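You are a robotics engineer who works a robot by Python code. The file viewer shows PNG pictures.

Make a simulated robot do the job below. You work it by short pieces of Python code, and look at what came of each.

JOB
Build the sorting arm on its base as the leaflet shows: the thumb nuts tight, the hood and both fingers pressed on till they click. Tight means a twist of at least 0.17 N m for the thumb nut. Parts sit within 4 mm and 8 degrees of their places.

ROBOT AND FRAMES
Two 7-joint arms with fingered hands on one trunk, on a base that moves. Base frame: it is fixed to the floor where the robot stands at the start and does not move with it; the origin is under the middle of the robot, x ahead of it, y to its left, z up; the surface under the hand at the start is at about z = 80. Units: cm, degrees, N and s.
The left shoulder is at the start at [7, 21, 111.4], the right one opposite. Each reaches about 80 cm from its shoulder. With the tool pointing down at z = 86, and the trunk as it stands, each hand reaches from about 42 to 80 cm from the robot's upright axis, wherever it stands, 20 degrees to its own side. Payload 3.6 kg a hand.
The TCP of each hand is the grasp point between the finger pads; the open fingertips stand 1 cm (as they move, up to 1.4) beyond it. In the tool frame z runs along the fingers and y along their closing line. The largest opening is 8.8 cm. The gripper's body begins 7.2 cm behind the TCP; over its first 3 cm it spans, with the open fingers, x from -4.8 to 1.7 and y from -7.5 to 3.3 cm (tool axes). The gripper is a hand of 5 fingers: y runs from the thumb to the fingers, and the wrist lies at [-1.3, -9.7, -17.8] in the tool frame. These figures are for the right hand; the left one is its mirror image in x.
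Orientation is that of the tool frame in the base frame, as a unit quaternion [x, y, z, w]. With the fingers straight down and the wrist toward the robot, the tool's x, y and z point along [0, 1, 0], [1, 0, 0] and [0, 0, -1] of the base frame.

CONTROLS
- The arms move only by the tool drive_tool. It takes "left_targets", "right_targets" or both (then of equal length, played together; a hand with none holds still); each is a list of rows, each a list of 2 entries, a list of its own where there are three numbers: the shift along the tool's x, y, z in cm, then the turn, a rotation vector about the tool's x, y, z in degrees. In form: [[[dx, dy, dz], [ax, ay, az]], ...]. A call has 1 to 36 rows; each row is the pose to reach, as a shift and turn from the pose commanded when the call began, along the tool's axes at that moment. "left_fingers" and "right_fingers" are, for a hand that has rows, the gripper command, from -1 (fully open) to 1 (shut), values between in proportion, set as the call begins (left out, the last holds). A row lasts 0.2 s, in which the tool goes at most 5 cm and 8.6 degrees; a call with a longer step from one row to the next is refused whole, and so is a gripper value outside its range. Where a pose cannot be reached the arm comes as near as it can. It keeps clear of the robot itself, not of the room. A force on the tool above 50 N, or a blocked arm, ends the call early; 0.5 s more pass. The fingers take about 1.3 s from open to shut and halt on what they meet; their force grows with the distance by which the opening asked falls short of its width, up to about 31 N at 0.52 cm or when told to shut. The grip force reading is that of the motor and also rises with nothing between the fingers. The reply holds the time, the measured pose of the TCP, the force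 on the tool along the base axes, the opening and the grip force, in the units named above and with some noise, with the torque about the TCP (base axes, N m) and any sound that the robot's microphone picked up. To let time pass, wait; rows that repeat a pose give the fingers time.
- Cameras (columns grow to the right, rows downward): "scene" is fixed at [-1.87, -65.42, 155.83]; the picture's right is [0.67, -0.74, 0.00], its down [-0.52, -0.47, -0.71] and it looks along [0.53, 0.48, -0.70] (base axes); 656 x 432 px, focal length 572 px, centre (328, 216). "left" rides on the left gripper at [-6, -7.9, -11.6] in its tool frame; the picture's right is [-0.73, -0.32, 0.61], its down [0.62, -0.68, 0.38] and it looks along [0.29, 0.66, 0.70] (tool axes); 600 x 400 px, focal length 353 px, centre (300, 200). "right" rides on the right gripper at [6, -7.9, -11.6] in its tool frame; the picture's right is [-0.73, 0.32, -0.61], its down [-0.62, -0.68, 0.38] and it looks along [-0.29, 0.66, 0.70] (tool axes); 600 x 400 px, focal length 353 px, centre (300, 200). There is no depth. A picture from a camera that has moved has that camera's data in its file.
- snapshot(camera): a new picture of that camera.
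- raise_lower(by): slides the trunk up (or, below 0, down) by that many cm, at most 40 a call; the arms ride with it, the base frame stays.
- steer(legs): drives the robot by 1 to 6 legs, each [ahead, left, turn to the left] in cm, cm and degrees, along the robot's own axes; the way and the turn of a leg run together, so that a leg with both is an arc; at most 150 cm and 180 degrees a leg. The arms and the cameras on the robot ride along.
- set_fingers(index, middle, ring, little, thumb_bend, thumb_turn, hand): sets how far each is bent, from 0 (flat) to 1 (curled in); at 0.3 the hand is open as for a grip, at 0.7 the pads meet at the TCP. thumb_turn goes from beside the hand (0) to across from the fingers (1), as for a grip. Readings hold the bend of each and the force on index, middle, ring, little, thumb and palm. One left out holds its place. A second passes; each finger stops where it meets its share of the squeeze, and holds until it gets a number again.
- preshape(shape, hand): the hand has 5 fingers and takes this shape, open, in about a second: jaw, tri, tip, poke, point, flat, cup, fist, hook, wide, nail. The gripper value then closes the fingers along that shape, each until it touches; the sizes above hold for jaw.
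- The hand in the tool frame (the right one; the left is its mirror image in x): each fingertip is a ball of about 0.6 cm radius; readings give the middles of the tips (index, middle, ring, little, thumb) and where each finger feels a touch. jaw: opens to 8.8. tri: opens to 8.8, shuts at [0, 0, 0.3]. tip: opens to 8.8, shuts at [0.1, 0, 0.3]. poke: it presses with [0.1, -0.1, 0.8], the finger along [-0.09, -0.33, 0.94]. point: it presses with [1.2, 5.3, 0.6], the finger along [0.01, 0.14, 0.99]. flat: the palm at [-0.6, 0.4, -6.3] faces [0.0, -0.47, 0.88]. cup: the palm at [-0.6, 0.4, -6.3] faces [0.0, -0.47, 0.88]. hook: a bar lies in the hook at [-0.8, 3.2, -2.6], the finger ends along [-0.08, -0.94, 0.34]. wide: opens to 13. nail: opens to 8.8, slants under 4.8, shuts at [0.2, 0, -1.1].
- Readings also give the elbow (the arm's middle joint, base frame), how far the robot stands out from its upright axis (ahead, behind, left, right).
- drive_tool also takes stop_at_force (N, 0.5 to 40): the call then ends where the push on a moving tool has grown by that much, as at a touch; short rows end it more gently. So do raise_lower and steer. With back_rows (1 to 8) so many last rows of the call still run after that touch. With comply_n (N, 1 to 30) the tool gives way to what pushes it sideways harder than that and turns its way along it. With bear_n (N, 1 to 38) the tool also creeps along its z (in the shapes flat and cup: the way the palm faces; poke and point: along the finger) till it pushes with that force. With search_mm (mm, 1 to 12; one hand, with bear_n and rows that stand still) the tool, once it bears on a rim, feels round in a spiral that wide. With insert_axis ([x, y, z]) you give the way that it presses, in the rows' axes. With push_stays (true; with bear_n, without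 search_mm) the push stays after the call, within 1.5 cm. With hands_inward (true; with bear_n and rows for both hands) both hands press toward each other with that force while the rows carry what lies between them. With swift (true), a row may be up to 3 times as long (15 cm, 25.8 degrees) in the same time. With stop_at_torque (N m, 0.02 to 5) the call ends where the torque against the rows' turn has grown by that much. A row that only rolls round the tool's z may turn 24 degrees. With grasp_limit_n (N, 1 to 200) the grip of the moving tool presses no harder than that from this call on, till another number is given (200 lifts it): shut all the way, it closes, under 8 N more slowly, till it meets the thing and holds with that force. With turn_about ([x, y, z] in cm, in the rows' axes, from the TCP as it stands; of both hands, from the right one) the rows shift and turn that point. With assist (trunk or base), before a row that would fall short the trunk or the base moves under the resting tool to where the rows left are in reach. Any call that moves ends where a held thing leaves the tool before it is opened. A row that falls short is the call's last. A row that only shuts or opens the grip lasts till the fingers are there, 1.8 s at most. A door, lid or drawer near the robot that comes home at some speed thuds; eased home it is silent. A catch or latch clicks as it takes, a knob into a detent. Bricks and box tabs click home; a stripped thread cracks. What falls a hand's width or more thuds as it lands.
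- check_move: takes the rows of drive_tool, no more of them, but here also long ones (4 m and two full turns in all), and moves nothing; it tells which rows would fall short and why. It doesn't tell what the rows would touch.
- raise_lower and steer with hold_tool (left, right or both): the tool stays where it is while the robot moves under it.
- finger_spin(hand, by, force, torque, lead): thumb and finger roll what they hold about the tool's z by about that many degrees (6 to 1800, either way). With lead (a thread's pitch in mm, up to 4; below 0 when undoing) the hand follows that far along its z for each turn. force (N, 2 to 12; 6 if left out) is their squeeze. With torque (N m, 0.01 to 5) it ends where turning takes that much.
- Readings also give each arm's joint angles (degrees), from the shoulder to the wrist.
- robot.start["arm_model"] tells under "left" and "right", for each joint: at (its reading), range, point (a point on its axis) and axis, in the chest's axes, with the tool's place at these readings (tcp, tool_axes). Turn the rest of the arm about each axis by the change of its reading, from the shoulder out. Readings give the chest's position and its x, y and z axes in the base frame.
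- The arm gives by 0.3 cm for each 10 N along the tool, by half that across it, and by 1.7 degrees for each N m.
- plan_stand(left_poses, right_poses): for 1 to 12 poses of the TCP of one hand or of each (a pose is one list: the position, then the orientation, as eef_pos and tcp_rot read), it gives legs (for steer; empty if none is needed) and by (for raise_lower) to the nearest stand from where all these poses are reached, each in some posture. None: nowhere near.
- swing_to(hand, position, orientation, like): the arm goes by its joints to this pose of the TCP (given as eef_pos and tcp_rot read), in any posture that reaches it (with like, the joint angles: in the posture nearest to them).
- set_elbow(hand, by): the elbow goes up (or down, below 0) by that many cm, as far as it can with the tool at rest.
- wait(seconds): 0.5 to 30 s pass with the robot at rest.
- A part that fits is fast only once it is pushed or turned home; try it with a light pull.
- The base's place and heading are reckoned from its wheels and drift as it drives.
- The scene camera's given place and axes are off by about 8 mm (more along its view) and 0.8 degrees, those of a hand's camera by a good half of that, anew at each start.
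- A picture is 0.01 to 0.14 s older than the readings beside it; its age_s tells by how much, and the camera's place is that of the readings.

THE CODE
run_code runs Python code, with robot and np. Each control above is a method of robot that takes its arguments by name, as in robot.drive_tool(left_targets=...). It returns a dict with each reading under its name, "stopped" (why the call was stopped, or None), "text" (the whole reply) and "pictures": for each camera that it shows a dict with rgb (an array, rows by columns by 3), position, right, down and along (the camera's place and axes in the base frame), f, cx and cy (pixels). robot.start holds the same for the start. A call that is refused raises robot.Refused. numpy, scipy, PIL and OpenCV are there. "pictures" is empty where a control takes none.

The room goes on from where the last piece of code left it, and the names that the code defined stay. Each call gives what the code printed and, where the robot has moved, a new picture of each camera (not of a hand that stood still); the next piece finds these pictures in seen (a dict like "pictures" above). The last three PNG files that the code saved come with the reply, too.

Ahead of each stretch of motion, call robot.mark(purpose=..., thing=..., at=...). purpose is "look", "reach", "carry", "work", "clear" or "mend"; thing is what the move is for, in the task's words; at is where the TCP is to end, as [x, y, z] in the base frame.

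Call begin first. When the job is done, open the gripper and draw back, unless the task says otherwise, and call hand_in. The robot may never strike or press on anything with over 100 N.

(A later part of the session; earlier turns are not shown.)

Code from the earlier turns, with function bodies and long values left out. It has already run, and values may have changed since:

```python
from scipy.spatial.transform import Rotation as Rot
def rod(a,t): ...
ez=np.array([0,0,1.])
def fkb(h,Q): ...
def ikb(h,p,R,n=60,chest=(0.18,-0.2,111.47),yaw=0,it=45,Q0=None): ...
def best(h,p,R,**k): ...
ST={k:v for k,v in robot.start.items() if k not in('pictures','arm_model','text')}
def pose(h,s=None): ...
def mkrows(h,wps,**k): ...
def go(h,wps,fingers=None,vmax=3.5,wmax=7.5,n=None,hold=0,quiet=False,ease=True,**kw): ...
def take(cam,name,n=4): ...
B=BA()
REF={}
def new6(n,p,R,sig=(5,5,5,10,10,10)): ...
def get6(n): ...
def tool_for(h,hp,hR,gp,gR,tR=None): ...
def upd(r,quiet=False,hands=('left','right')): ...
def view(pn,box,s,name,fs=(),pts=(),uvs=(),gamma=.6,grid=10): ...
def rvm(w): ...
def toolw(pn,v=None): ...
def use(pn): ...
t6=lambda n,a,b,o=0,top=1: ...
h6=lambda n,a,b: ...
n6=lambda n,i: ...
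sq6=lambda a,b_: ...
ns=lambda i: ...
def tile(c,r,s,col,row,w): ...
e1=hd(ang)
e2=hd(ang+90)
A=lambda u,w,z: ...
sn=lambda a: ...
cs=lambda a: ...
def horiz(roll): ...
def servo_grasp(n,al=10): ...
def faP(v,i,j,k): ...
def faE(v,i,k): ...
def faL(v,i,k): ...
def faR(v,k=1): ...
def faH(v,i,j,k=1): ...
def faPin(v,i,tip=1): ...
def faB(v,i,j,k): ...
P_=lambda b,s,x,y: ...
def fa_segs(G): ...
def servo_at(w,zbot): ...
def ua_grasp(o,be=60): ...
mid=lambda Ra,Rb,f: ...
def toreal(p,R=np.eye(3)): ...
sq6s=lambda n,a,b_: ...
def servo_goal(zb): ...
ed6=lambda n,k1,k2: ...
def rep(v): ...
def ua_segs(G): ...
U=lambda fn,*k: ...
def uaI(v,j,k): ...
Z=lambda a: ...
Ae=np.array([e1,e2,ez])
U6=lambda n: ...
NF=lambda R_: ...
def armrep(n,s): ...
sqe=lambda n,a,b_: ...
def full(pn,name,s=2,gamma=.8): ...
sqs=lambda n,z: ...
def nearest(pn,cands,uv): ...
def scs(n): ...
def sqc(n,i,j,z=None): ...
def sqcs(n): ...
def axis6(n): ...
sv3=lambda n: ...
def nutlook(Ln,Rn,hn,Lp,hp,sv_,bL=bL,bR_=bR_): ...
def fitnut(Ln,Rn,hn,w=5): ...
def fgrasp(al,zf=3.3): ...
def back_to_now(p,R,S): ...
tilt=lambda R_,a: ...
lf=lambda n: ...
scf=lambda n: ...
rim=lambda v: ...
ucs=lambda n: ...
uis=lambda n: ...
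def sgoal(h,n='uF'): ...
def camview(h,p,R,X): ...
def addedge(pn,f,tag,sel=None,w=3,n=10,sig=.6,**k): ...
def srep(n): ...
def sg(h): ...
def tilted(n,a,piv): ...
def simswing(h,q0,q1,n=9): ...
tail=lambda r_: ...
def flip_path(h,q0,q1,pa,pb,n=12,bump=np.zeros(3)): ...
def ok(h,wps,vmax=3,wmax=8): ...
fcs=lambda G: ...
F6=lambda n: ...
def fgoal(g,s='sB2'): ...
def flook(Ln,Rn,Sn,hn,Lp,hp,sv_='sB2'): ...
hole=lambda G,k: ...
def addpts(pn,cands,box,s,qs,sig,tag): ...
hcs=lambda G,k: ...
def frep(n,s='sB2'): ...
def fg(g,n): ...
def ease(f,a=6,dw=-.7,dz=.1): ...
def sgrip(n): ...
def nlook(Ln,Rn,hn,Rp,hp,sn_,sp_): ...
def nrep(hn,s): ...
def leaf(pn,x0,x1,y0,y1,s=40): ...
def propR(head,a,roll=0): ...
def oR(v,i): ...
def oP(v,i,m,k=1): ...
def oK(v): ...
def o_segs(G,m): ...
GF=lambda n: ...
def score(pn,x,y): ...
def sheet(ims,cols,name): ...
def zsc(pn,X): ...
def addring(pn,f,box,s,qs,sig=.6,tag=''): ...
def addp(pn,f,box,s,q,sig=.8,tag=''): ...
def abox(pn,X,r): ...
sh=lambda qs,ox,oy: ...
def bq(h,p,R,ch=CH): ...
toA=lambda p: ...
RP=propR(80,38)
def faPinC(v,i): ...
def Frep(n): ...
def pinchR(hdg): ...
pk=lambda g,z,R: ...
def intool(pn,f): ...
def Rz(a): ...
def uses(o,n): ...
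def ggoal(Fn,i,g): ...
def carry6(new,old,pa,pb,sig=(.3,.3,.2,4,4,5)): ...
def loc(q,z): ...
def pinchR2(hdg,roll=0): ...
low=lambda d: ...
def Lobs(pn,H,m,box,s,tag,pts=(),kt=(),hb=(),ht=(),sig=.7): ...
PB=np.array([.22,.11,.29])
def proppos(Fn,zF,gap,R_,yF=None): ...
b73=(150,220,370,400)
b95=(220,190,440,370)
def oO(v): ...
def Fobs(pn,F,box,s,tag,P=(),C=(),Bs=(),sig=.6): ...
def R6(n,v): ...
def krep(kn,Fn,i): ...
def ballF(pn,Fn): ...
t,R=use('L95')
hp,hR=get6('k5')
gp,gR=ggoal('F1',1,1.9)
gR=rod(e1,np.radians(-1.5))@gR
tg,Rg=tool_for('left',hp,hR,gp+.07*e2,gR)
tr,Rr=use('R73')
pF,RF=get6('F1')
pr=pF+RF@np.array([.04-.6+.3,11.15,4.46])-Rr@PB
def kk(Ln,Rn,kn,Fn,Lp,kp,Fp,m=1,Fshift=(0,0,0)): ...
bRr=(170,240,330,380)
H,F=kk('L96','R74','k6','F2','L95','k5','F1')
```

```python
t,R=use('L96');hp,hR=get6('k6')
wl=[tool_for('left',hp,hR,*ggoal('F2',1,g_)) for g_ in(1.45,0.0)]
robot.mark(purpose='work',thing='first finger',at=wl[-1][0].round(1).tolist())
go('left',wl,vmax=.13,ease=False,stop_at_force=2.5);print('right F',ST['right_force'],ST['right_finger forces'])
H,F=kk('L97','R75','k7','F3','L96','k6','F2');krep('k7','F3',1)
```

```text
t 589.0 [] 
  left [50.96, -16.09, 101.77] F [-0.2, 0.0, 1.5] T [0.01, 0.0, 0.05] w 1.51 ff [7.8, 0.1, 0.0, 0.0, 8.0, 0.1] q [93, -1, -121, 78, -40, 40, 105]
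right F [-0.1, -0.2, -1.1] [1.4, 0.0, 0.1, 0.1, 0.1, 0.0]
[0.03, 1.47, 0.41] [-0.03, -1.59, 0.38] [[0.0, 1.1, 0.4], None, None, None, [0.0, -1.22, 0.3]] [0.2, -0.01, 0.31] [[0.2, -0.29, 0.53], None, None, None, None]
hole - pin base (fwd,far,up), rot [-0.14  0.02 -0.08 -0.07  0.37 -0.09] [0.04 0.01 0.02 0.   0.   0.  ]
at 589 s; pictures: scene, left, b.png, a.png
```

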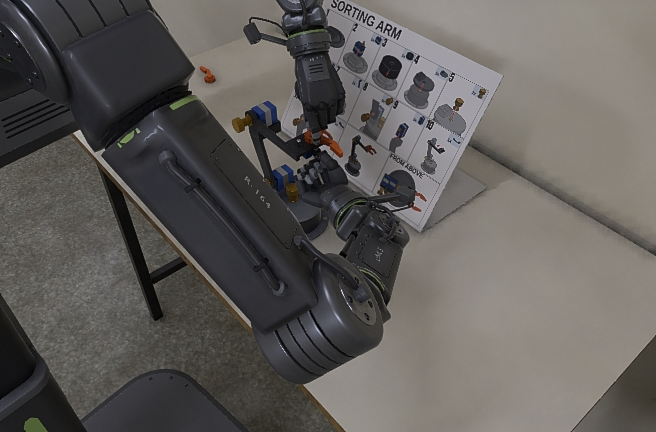

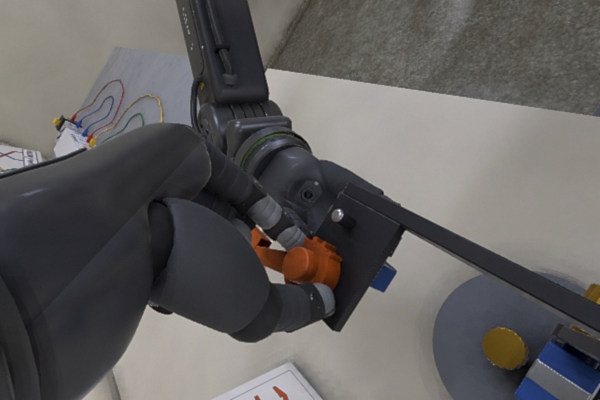

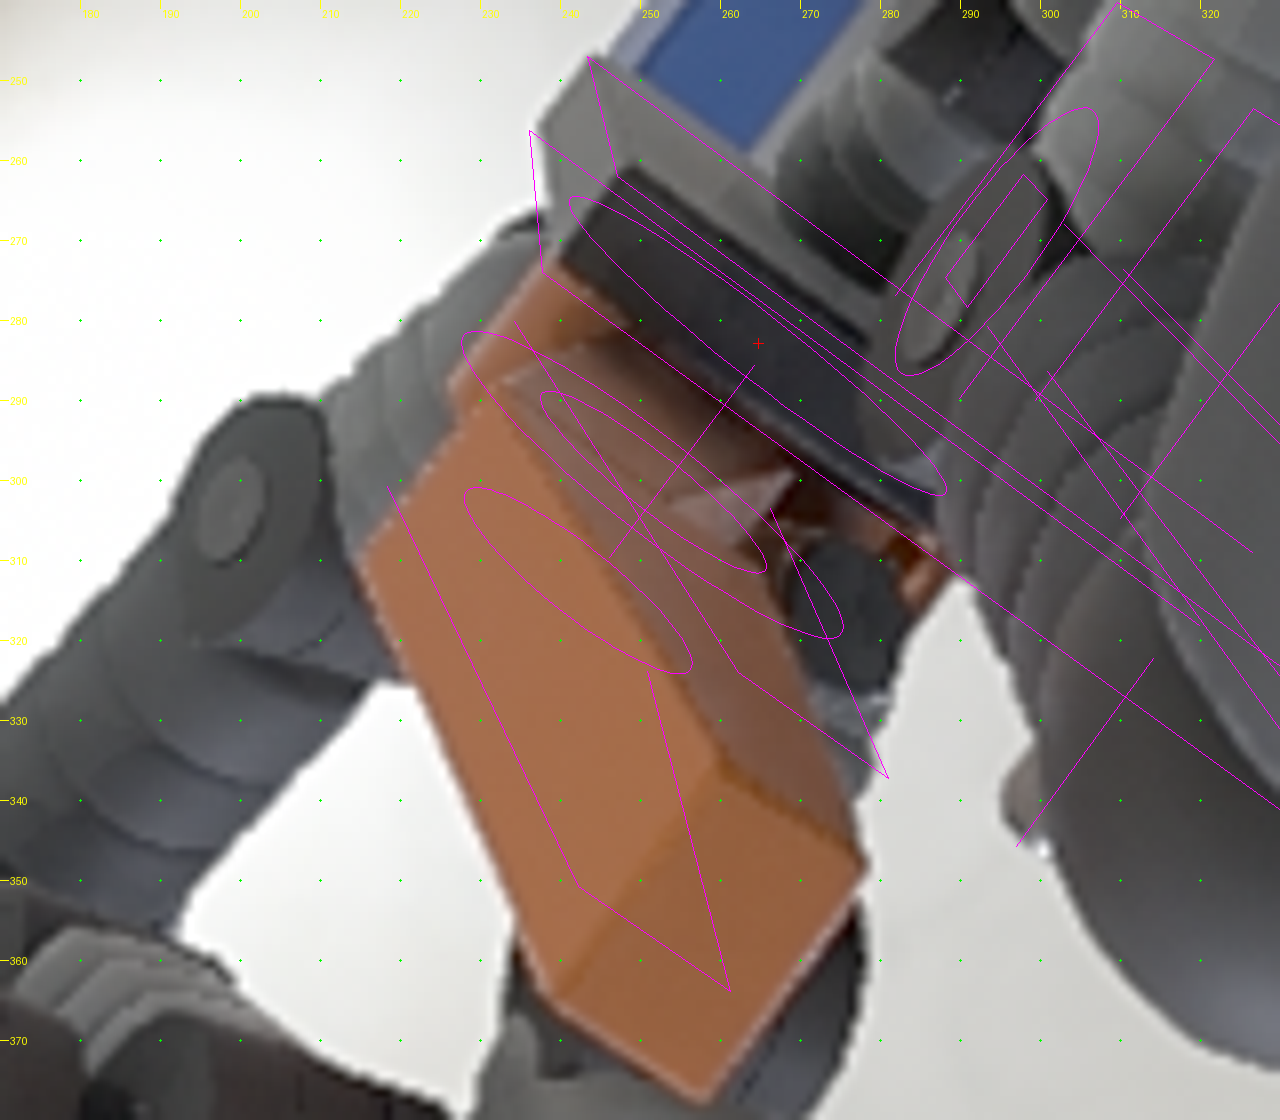

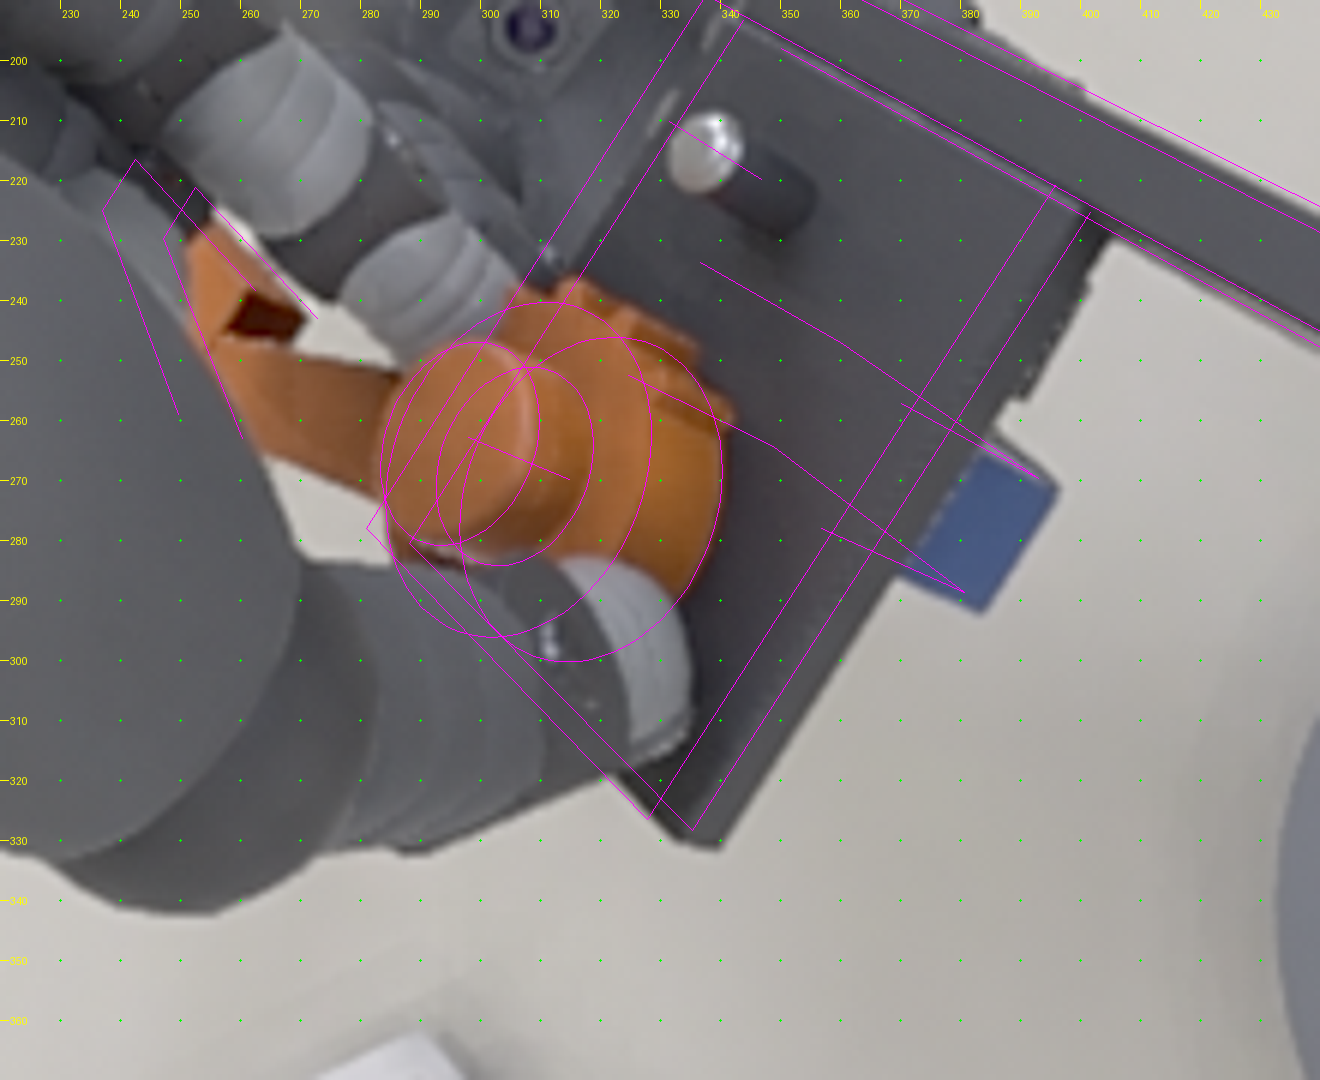

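```python
Fobs('R75',F,bRr,8,'F3',[(0,0,2,(597,55)),(0,1,2,(628,165)),(1,1,2,(556,263)),(1,0,2,(535,125))])
Fobs('L97',F,b95,6,'F3',[(1,0,2,(680,843)),(0,0,2,(722,850)),(0,0,1,(1112,238))],[(0,(708,153))],[(0,(785,203))])
Lobs('R75',H,1,bRr,8,'k7',[(0,0,(497,385)),(0,1,(357,558)),(3,0,(720,760)),(3,1,(545,1003)),(2,0,(870,865)),(2,1,(703,1105))],ht=[(447,385)],sig=1)
Lobs('L97',H,1,b95,6,'k7',[(1,1,(250,290)),(1,0,(310,318))],[(376,460),(393,520),(434,543),(490,520),(530,450),(528,380),(486,340),(424,360)],[(724,470),(714,540),(683,596)])
def onpin(kn,Fn,i,sig=.04):
    def f(v):
        RF_=R6(Fn,v);return (RF_.T@(v[kn][:3]-F6(Fn)(faPin,i,0)(v)))[1:]
    B.add(None,f,[0,0],sig,'onpin')
onpin('k7','F3',1)
B.solve(show=['k7','F3','oa'],thr=5.5)
krep('k7','F3',1);ballF('R75','F3');Frep('F3')
view('R75',bRr,8,'b.png',fs=o_segs(H,1)+fa_segs(F),pts=[H(oO)]);view('L97',b95,6,'a.png',fs=o_segs(H,1)+fa_segs(F))
```

```text
k7 [ 51.27 -15.71 100.72  -0.36  -0.31  -0.13] +- [0.06 0.07 0.06 0.34 0.67 0.4 ]
F3 [ 48.77  -3.92 100.22   0.28   0.22   0.24] +- [0.08 0.08 0.1  0.37 0.6  0.33]
oa [3.62 1.67 3.64 0.41 6.18 0.29 0.87 0.8 ] +- [0.03 0.02 0.02 0.02 0.02 0.03 0.03 0.01]
rms 0.73 [('R0', 'ua', [3.3, -2.2]), ('L71', 'hF4', [5.2, -0.6])]
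hole - pin base (fwd,far,up), rot [ 0.   -0.02  0.17  0.57 -0.19 -0.43] [0.03 0.02 0.04 0.85 0.46 0.47]
prop ball in forearm frame (up,fwd,far) [-0.48 11.12  4.47] [0.03 0.09 0.03]
F3 pin tips [[-1.87, -4.81, 101.73], [0.84, -4.91, 101.77]] up axis [-0.02 -0.03  1.  ] fwd [-0.04 -1.   -0.03]
at 589 s; pictures: b.png, a.png
```

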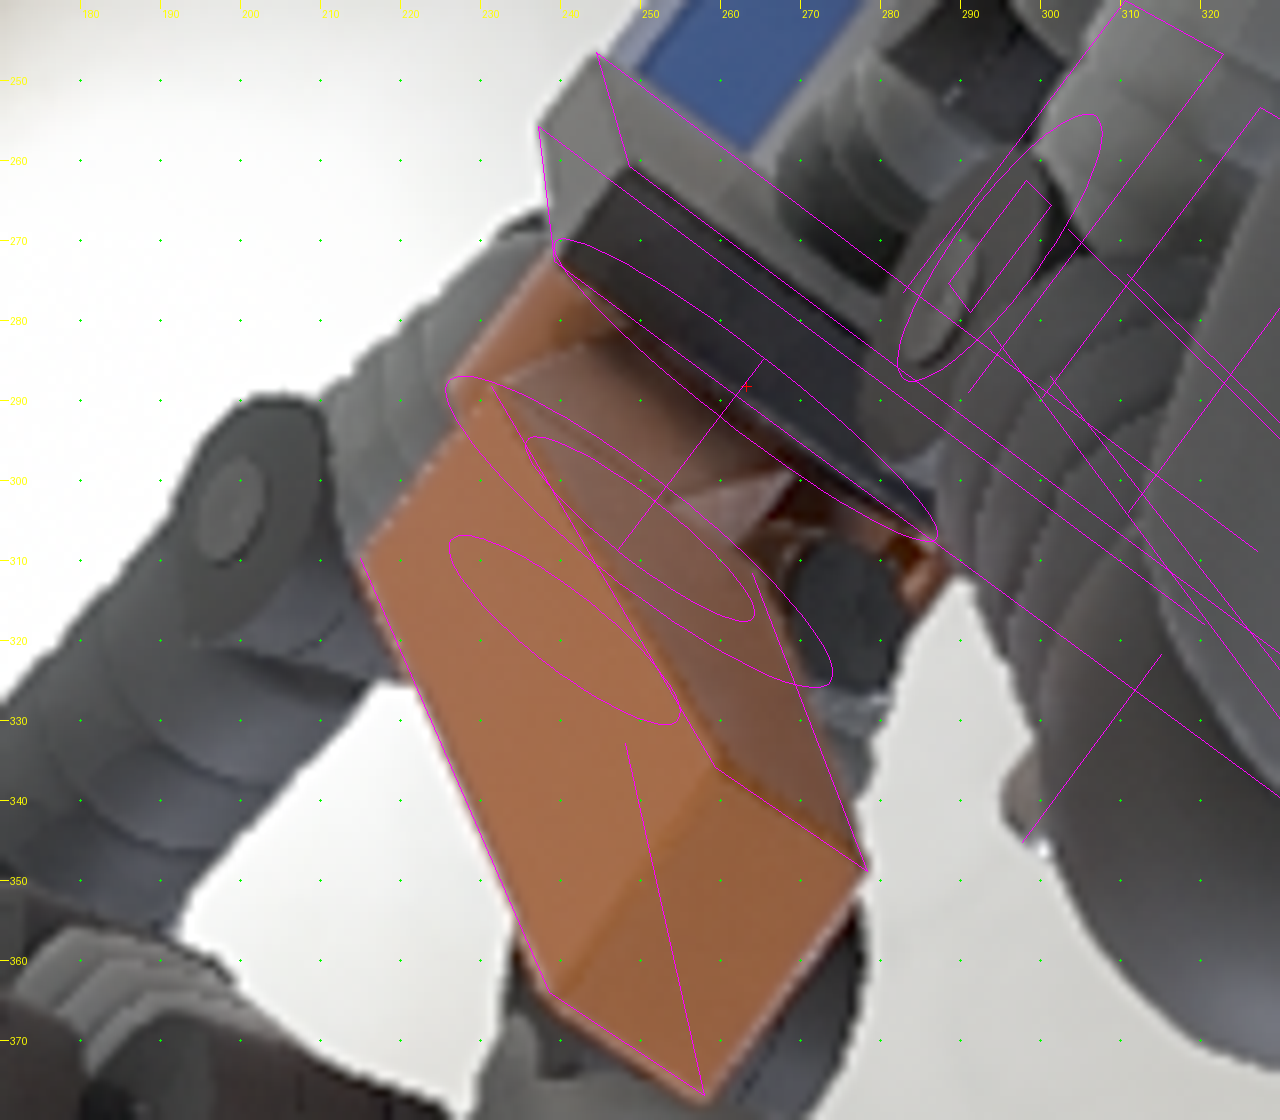

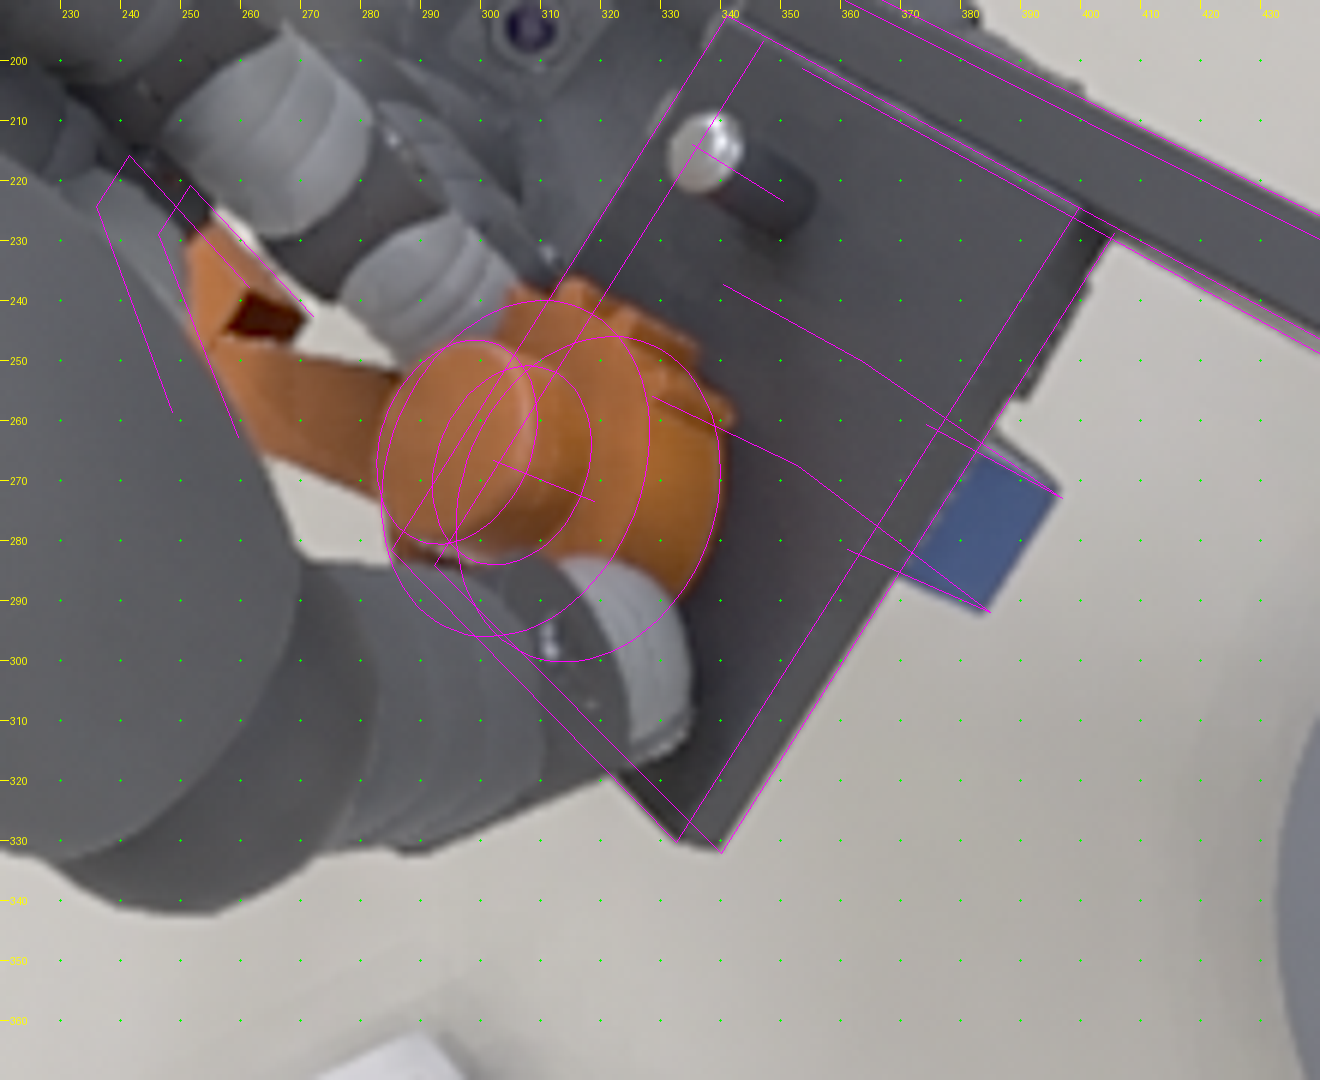

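```python
up=get6('F3')[1][:,0]
def both(dl,dr,n,hold=0,**kw):
    tl,Rl=pose('left');tr,Rr=pose('right')
    L=[[(Rl.T@(np.array(dl)*(k+1)/n)).round(3).tolist(),[0,0,0]] for k in range(n)];R_=[[(Rr.T@(np.array(dr)*(k+1)/n)).round(3).tolist(),[0,0,0]] for k in range(n)]
    r=upd(robot.drive_tool(left_targets=L+[L[-1]]*hold,right_targets=R_+[R_[-1]]*hold,**kw));print(r['left_fingertips'][0],r['left_fingertips'][4],r.get('left_touch'),r['right_fingertips'][0],r.get('right_touch'));return r
r=both(-.35*up,.6*up,7,hold=1,stop_at_force=11)
H,F=kk('L98','R76','k8','F4','L97','k7','F3')
```

```text
t 591.2 ['heard: snap'] 
  left [51.08, -16.1, 101.8] F [-0.8, 1.1, 11.3] T [0.03, 0.0, -0.03] w 1.51 ff [11.5, 0.0, 0.0, 0.0, 16.0, 0.0] q [93, -1, -121, 78, -39, 40, 105]
  right [50.78, -16.07, 99.92] F [0.6, 0.1, -11.2] T [-0.05, 0.04, -0.04] w 0.02 ff [11.2, 0.0, 0.0, 0.0, 0.0, 0.0] q [4, 48, -41, 88, -22, 52, -127]
[0.03, 1.47, 0.41] [-0.03, -1.59, 0.38] [[-0.08, 1.22, 0.53], None, None, None, [-0.11, -1.52, 0.54]] [0.19, 0.19, 0.33] [[0.23, -0.12, 0.54], None, None, None, None]
[0.03, 1.47, 0.41] [-0.03, -1.59, 0.38] [[-0.08, 1.22, 0.53], None, None, None, [-0.11, -1.52, 0.54]] [0.19, 0.19, 0.33] [[0.23, -0.12, 0.54], None, None, None, None]
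at 591 s; pictures: scene, right, b.png, a.png
```

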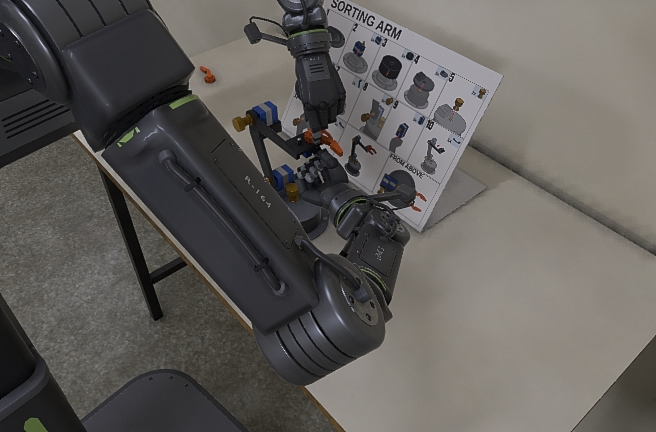

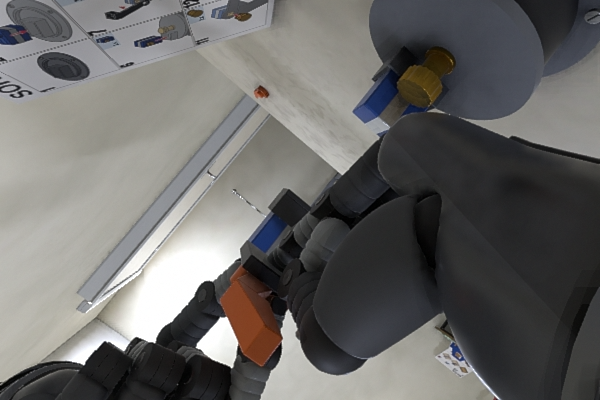

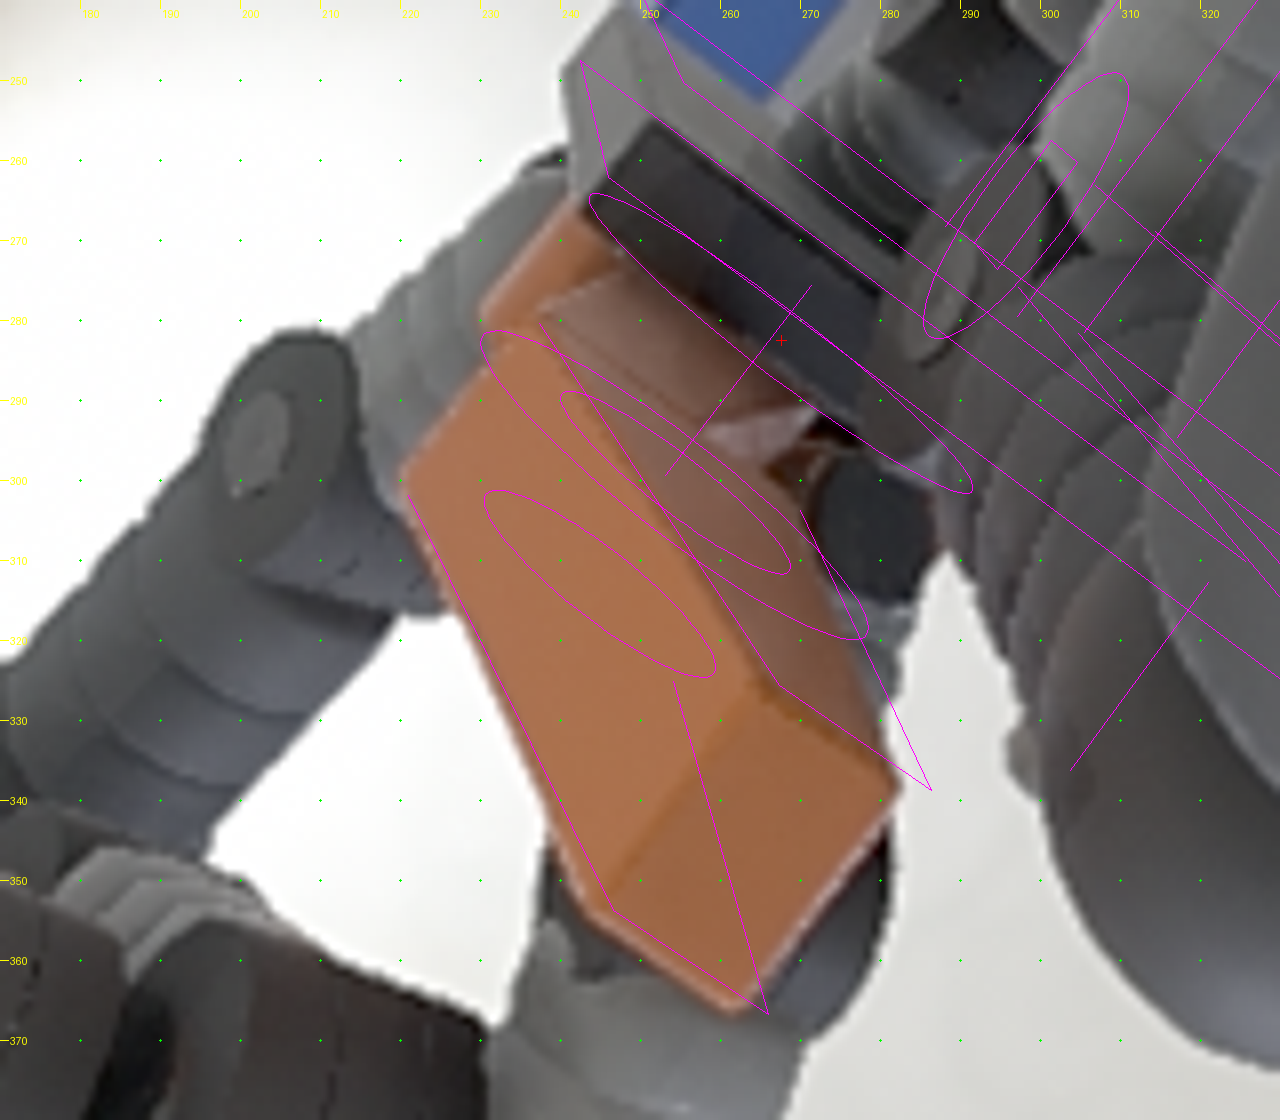

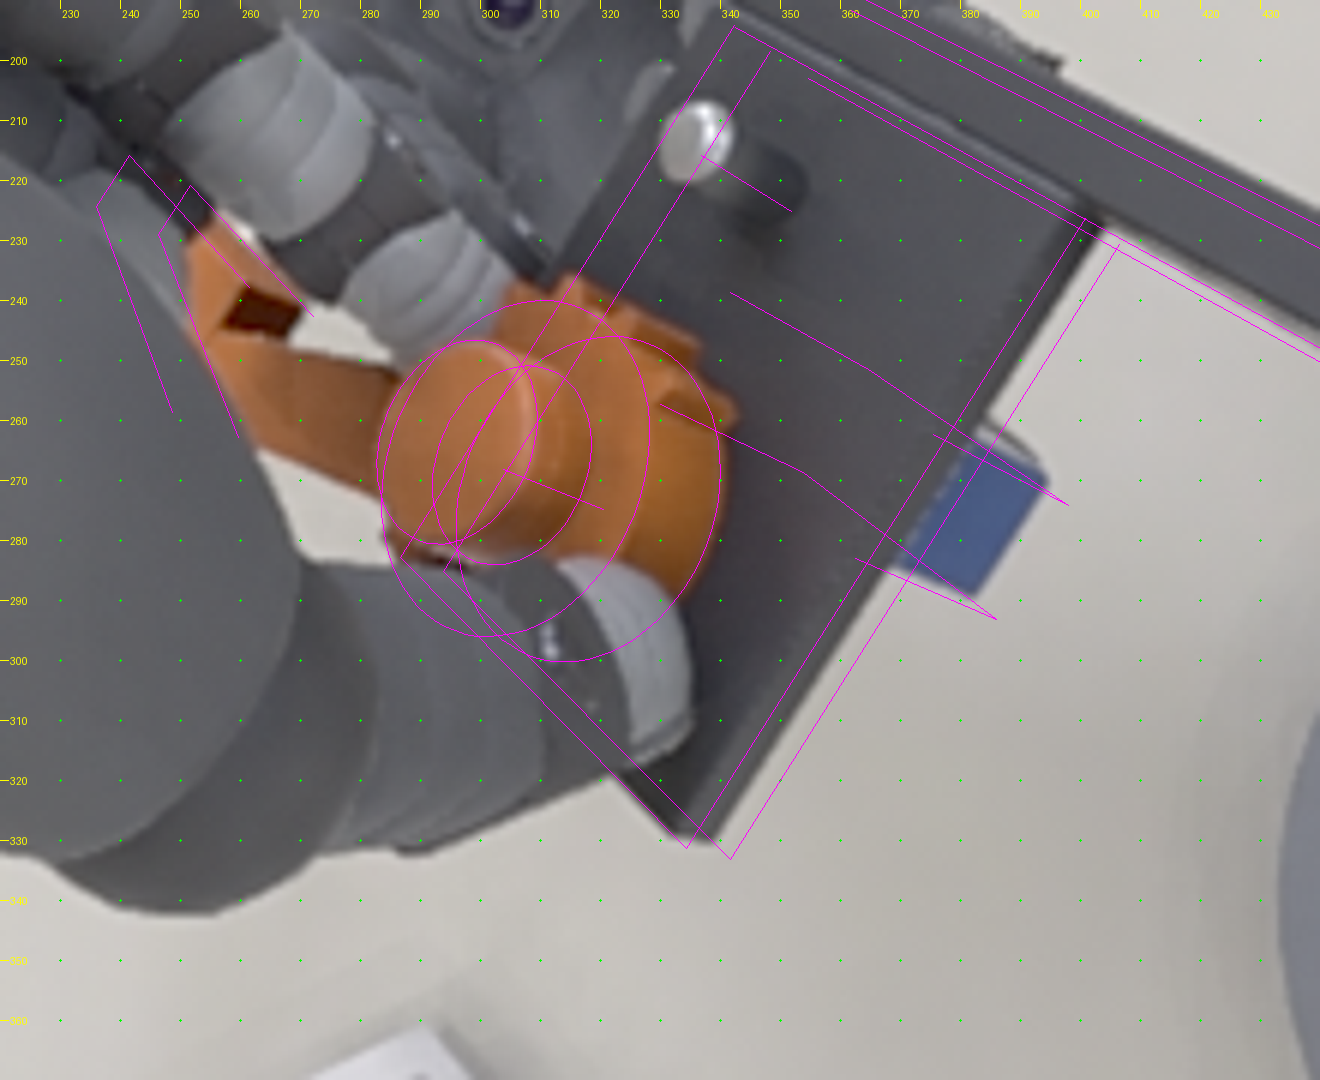

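```python
r=both(.5*up,-1.4*up,5)
H,F=kk('L99','R77','k9','F5','L97','k7','F3',Fshift=(0,0,.25))
```

```text
t 592.8 [] 
  left [51.12, -16.07, 101.84] F [-0.3, 0.1, -0.8] T [0.0, 0.02, 0.03] w 1.44 ff [8.0, 0.1, 0.1, 0.0, 8.1, 0.0] q [93, -1, -120, 78, -39, 40, 105]
  right [50.98, -16.01, 98.73] F [0.1, -0.5, -0.7] T [-0.02, -0.02, -0.03] w 0.02 ff [0.0, 0.0, 0.0, 0.1, 0.1, 0.0] q [4, 46, -41, 86, -22, 53, -128]
[0.03, 1.47, 0.41] [-0.03, -1.59, 0.38] [[0.01, 1.15, 0.41], None, None, None, [-0.05, -1.28, 0.28]] [0.18, -0.01, 0.16] None
[0.03, 1.47, 0.41] [-0.03, -1.59, 0.38] [[0.01, 1.15, 0.41], None, None, None, [-0.05, -1.28, 0.28]] [0.18, -0.01, 0.16] [[0.23, -0.12, 0.54], None, None, None, None]
at 593 s; pictures: scene, right, b.png, a.png
```

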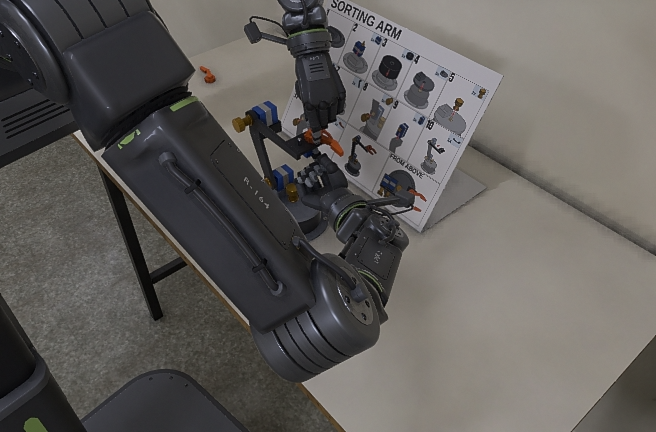

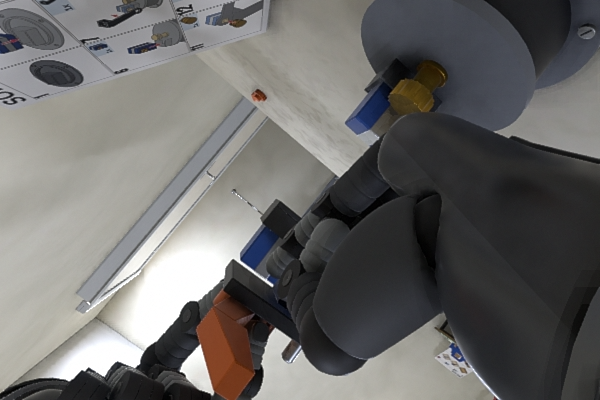

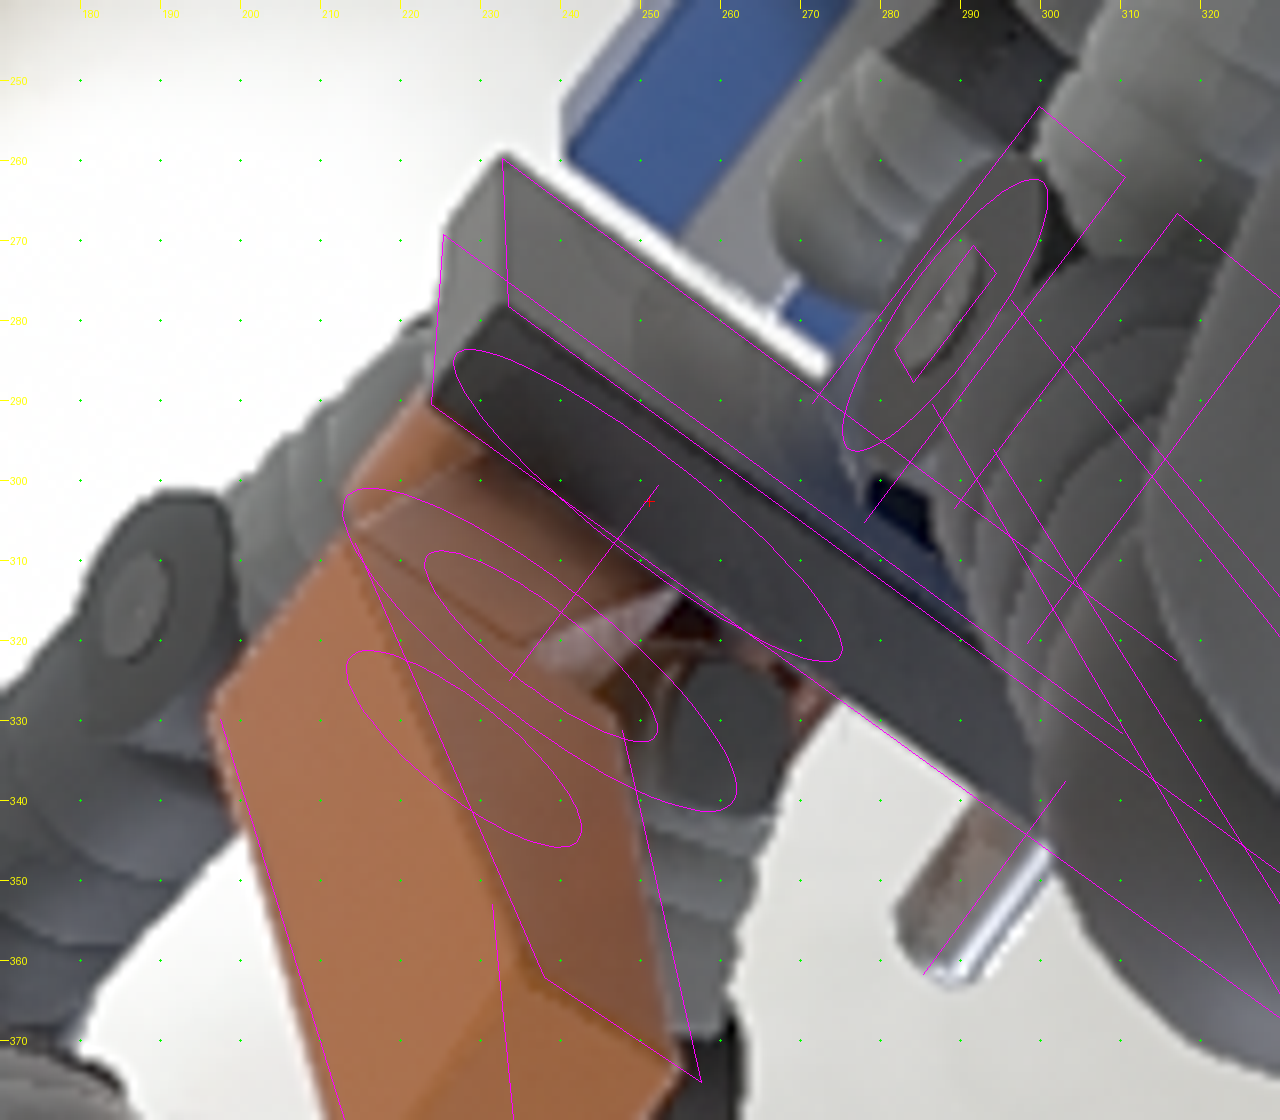

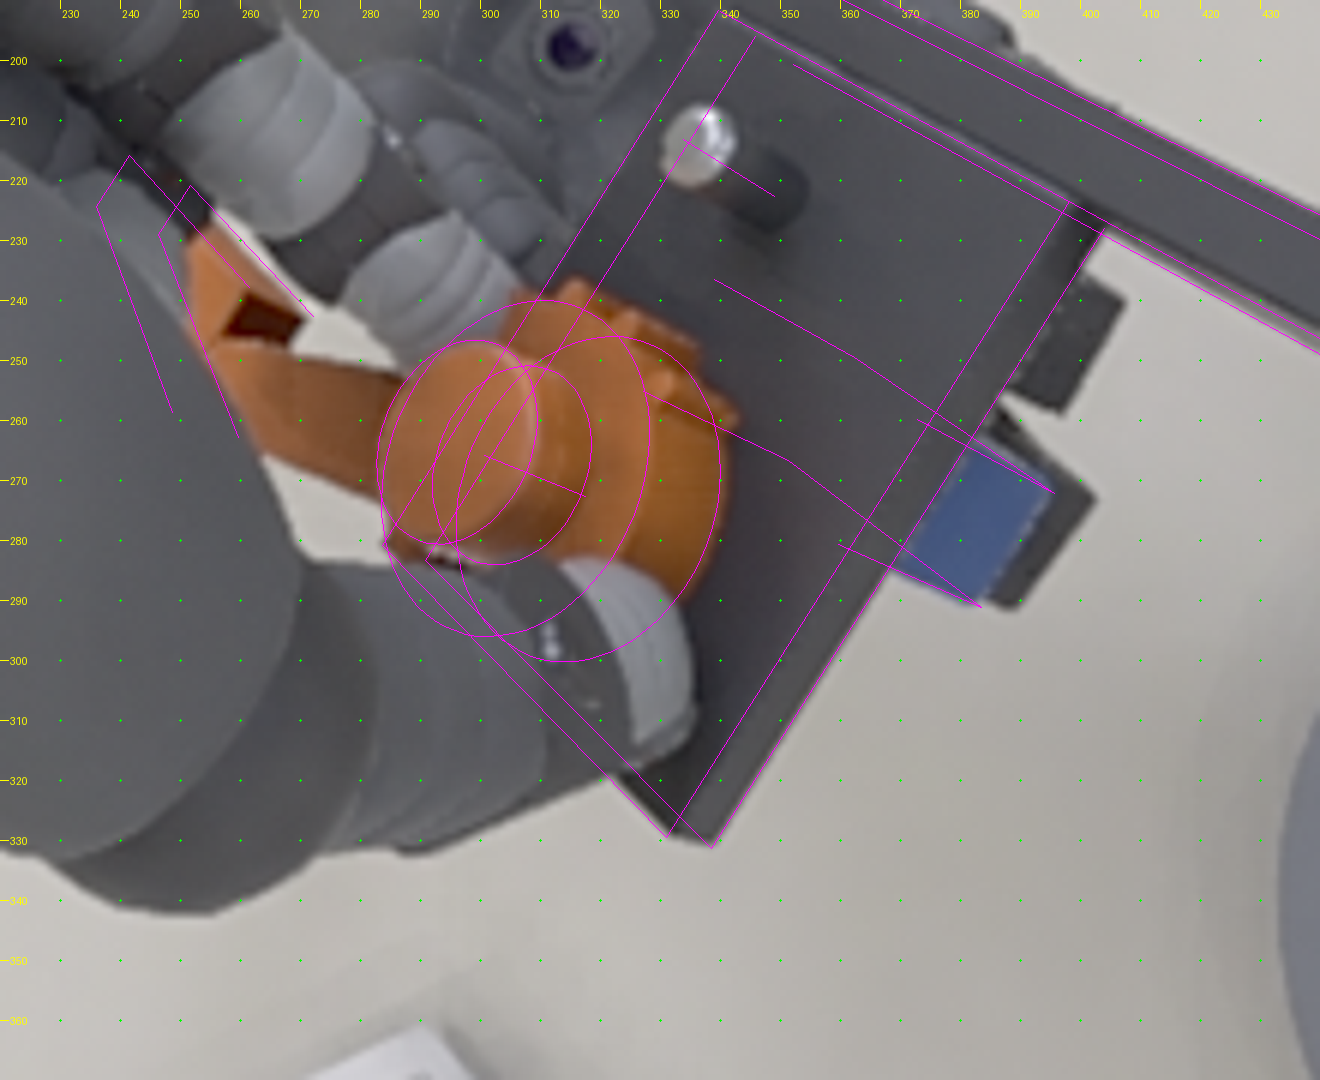

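```python
Fobs('R77',F,bRr,8,'F5',[(0,0,2,(503,150)),(0,1,2,(503,302)),(1,1,2,(431,403)),(1,0,2,(443,228))],[(0,(950,930))])
Fobs('L99',F,b95,6,'F5',[(1,0,2,(668,838)),(0,0,2,(712,846)),(0,0,1,(1103,233))],[(0,(700,146))],[(0,(776,196))])
Lobs('R77',H,1,bRr,8,'k9',[(0,0,(346,535)),(0,1,(207,712)),(3,0,(527,985)),(2,0,(685,1070)),(1,0,(617,715))],ht=[(338,490)],sig=1)
Lobs('L99',H,1,b95,6,'k9',[(1,1,(248,291)),(1,0,(307,319))],[(378,460),(394,520),(435,543),(491,520),(531,450),(529,380),(487,341),(426,360)],[(729,470),(718,540),(688,598)])
onpin('k9','F5',1);B.solve(show=['k9','F5'],thr=5.5);krep('k9','F5',1);Frep('F5')
g2=B.v['g2'];print(ST['chest position'],ST['trunk travel left (down, up)'],{k:v for k,v in ST.items() if 'stands' in k})
for roll in(0,-15,-25,-35):
    R_=pinchR2(g2[2]+24,roll)
    print(roll,'pick by trunk',[best('left',[g2[0],g2[1],81],R_,chest=low(k)) for k in(5,10,15,20,25)],'| base +10x,+10y',[best('left',[g2[0],g2[1],81],R_,chest=low(k)+[0,12,0]) for k in(0,10,20)],[best('left',[g2[0],g2[1],81],R_,chest=low(k)+[8,0,0]) for k in(0,10,20)],'| place',[best('left',A(-1.8,-5,101.5),pinchR2(-99.5+24,roll),chest=low(k)) for k in(0,10,15,20)])
    print('    ',bq('left',[g2[0],g2[1],81],R_,low(12)))
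print('prop',[bq('right',A(-2,-5,99.3),RP,low(k)) for k in(0,10,15,20)])
```

```text
k9 [ 51.3  -15.67 100.88  -0.65  -0.61   0.12] +- [0.06 0.07 0.06 0.33 0.72 0.4 ]
F5 [ 48.8   -3.92 100.36  -0.47  -0.22  -0.07] +- [0.08 0.07 0.09 0.36 0.36 0.29]
rms 0.73 [('R0', 'ua', [3.3, -2.2]), ('L71', 'hF4', [5.1, -0.6])]
hole - pin base (fwd,far,up), rot [-0.03 -0.    0.07  1.02 -0.22 -0.24] [0.03 0.02 0.04 0.79 0.45 0.46]
F5 pin tips [[-1.87, -4.79, 101.97], [0.84, -4.89, 102.02]] up axis [-0.02 -0.02  1.  ] fwd [-0.04 -1.   -0.02]
[10.3, -1.87, 133.52] [-87.3, 6.7] {'stands out': [53.0, 26.7, 27.2, 49.7]}
0 pick by trunk ['  -', '  -', ' 15', ' 14', ' 12'] | base +10x,+10y ['  -', '  -', '  2'] [' 20', '  8', '  4'] | place [' 35', ' 35', ' 34', ' 35']
     -
-15 pick by trunk ['  -', ' 16', ' 11', '  7', '  5'] | base +10x,+10y ['  -', '  6', '  2'] [' 19', '  9', '  3'] | place [' 37', ' 37', ' 38', ' 38']
      14 [48, -9, 44, 47, 105, 66, -86]
-25 pick by trunk [' 23', ' 17', ' 13', '  9', '  6'] | base +10x,+10y ['  -', '  8', '  3'] [' 21', ' 13', '  6'] | place [' 37', ' 38', ' 38', ' 38']
      16 [38, -7, 29, 58, -62, -65, 99]
-35 pick by trunk [' 25', ' 20', ' 17', ' 13', ' 10'] | base +10x,+10y ['  -', ' 11', '  5'] [' 25', ' 17', '  9'] | place [' 36', ' 37', ' 35', ' 31']
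      19 [30, -4, 20, 64, -56, -62, 109]
prop [' 31 [10, 55, -57, 91, -5, 49, -141]', ' 33 [12, 68, -54, 111, 1, 39, -136]', ' 24 [-16, 41, -2, 120, 126, -52, 96]', ' 18 [-15, 43, 2, 126, 124, -50, 106]']
at 593 s; pictures: none, as the robot has not moved
```

```python
g2=B.v['g2'];RG2=pinchR2(g2[2]+24,-25)
t,R=use('L99');tr,Rr=use('R77');pF,RF=get6('F1')
def Rpath(R,ang,f,Rend):   # yaw by ang*f, blending in the tilt
    tilt=Rz(-ang)@Rend
    return Rz(ang*f)@mid(R,tilt,f)
hy=lambda R:np.degrees(np.arctan2(R[1,1],R[0,1]));ang=(hy(RG2)-hy(R))%360;print(hy(R),hy(RG2),ang)
wl=[(t+3*ez,R),(A(1,3,107.5),Rpath(R,ang,.13,RG2)),(np.array([56,10,105.]),Rpath(R,ang,.33,RG2)),(np.array([61,22,101.]),Rpath(R,ang,.55,RG2))]
pb=lambda up_,fw,fa_:pF+RF@np.array([up_,fw,fa_])-RP@PB
wr=[(pb(-2.3,13.3,4.4),RP),(pb(-2.8,13.6,3),RP),(pb(-2.6,13.2,1.65),RP)]
wl2=[(np.array([66,30,95.]),Rpath(R,ang,.8,RG2)),(np.array([g2[0],g2[1],91.]),RG2)]
print(ok('left',wl,vmax=4),'|',ok('right',wr));print(robot.check_move(left_targets=mkrows('left',wl+wl2,vmax=8,wmax=12,ease=False))['text'][:700])
```

```text
-122.99287846474623 102.68863908720745 225.68151755195368
left hand would fall short: row 11, 12, 13, 14, 15, 16, 17 (row 11: joint 6, 7 at its end (1 is at the shoulder); short by 2.4 cm and 8.0 degrees; another posture of the arm reaches the last pose; with assist the robot looks for a place from which the rows are in reach) | every row is in reach
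left hand would fall short: row 7, 8, 9, 10, 11, 12, 13, 14, 15, 16, 17, 18, 19, 20 (row 7: joint 6, 7 at its end (1 is at the shoulder); short by 2.0 cm and 6.0 degrees; another posture of the arm reaches the last pose; with assist the robot looks for a place from which the rows are in reach)
left fingertips at the last pose, as now bent (base frame): [[71.7, 39.0, 90.4], [69.2, 36.7, 95.0], [67.8, 36.1, 94.8], [66.8, 35.8, 94.8], [72.3, 36.0, 90.4]]
at 593 s; pictures: scene
```

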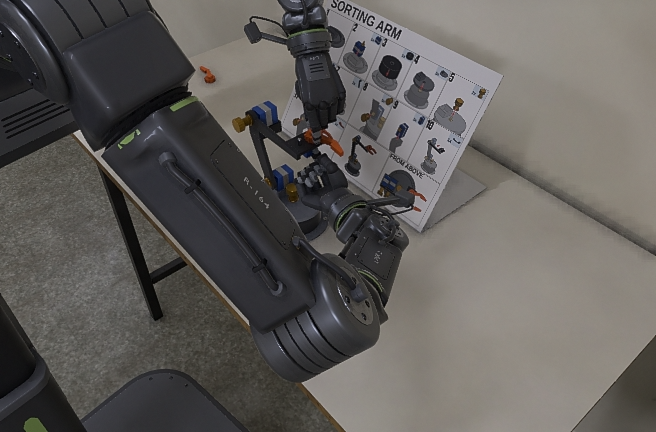

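```python
def fkw(h,q,ch):
    P_0,Rt,pts,axs=fkb(h,np.array(q,float).reshape(1,7));return P_0[0]+ch,Rt[0],pts[0]+ch
CH=np.array([10.3,-1.8,133.5])
print(fkw('left',ST['left_joint angles'],CH)[0],ST['left_eef_pos'])
for dz in(5,7,9):
    o=ikb('left',[g2[0],g2[1],81],RG2,chest=low(dz),n=300);seen_=[]
    for m_,q,pts in o:
        if all(np.abs(q-s_).max()>35 for s_ in seen_): seen_.append(q);print(dz,round(m_),q.round().astype(int).tolist(),'elbow',pts[3].round())
RPl=pinchR2(-99.5+24,-25);o=ikb('left',A(-1.8,-5,101.5),RPl,chest=low(7),n=300);seen_=[]
for m_,q,pts in o:
    if all(np.abs(q-s_).max()>35 for s_ in seen_): seen_.append(q);print('place',round(m_),q.round().astype(int).tolist(),'elbow',pts[3].round())
```

```text
[ 51.15 -15.75 102.11] [51.277175128976694, -15.755390981806016, 101.91403294747883]
5 23 [40, 0, 23, 37, 118, 58, -63] elbow [ 39.  20. 107.]
5 23 [40, 0, 23, 37, -62, -58, 117] elbow [ 39.  20. 107.]
5 21 [66, 22, -121, 37, -124, 60, -22] elbow [ 43.  29. 115.]
5 16 [60, 24, -103, 37, 41, -65, 154] elbow [ 42.  29. 114.]
5 14 [65, -9, 120, 37, 11, 33, -47] elbow [ 44.  17. 114.]
5 14 [48, -9, 60, 37, -96, -47, 114] elbow [ 41.  17. 109.]
5 13 [39, 12, -16, 37, -27, -68, 127] elbow [ 38.  25. 107.]
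5 12 [55, -11, 86, 37, 56, 39, -62] elbow [ 42.  16. 111.]
5 12 [50, 23, -67, 37, 14, -69, 144] elbow [ 40.  29. 110.]
5 3 [71, -4, 144, 37, 157, -34, 147] elbow [ 45.  19. 116.]
7 20 [38, -3, 26, 45, 118, 61, -70] elbow [ 38.  19. 104.]
7 20 [38, -3, 26, 45, -62, -61, 110] elbow [ 38.  19. 104.]
7 17 [69, 26, -120, 45, -127, 64, -21] elbow [ 43.  31. 115.]
7 14 [65, 27, -110, 45, 46, -67, 157] elbow [ 43.  31. 114.]
7 11 [70, -12, 123, 45, 10, 30, -49] elbow [ 45.  16. 114.]
7 10 [48, -13, 64, 45, -96, -46, 107] elbow [ 41.  15. 107.]
7 7 [50, 27, -69, 45, 17, -74, 144] elbow [ 40.  31. 109.]
7 3 [76, -6, 144, 45, 156, -31, 148] elbow [ 46.  18. 117.]
9 18 [38, -4, 27, 51, -61, -63, 106] elbow [ 38.  18. 102.]
9 18 [38, -4, 27, 51, 119, 63, -74] elbow [ 38.  18. 102.]
9 15 [73, 28, -122, 51, -126, 66, -19] elbow [ 44.  32. 115.]
9 12 [69, 30, -112, 51, 47, -69, 158] elbow [ 43.  33. 113.]
9 10 [74, -13, 125, 51, 9, 27, -50] elbow [ 46.  15. 114.]
9 8 [49, -15, 64, 51, -93, -47, 101] elbow [ 41.  14. 106.]
9 5 [63, -18, 98, 51, -129, -33, 109] elbow [ 44.  13. 110.]
9 3 [80, -8, 144, 51, 155, -29, 148] elbow [ 47.  17. 117.]
place 38 [80, 15, -95, 95, 103, -42, 3] elbow [ 47.  25. 121.]
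place 21 [105, 6, -126, 95, -22, 20, 148] elbow [ 47.  20. 133.]
place 6 [116, -5, -141, 95, -147, -22, -76] elbow [ 45.  15. 138.]
at 593 s; pictures: none, as the robot has not moved
```

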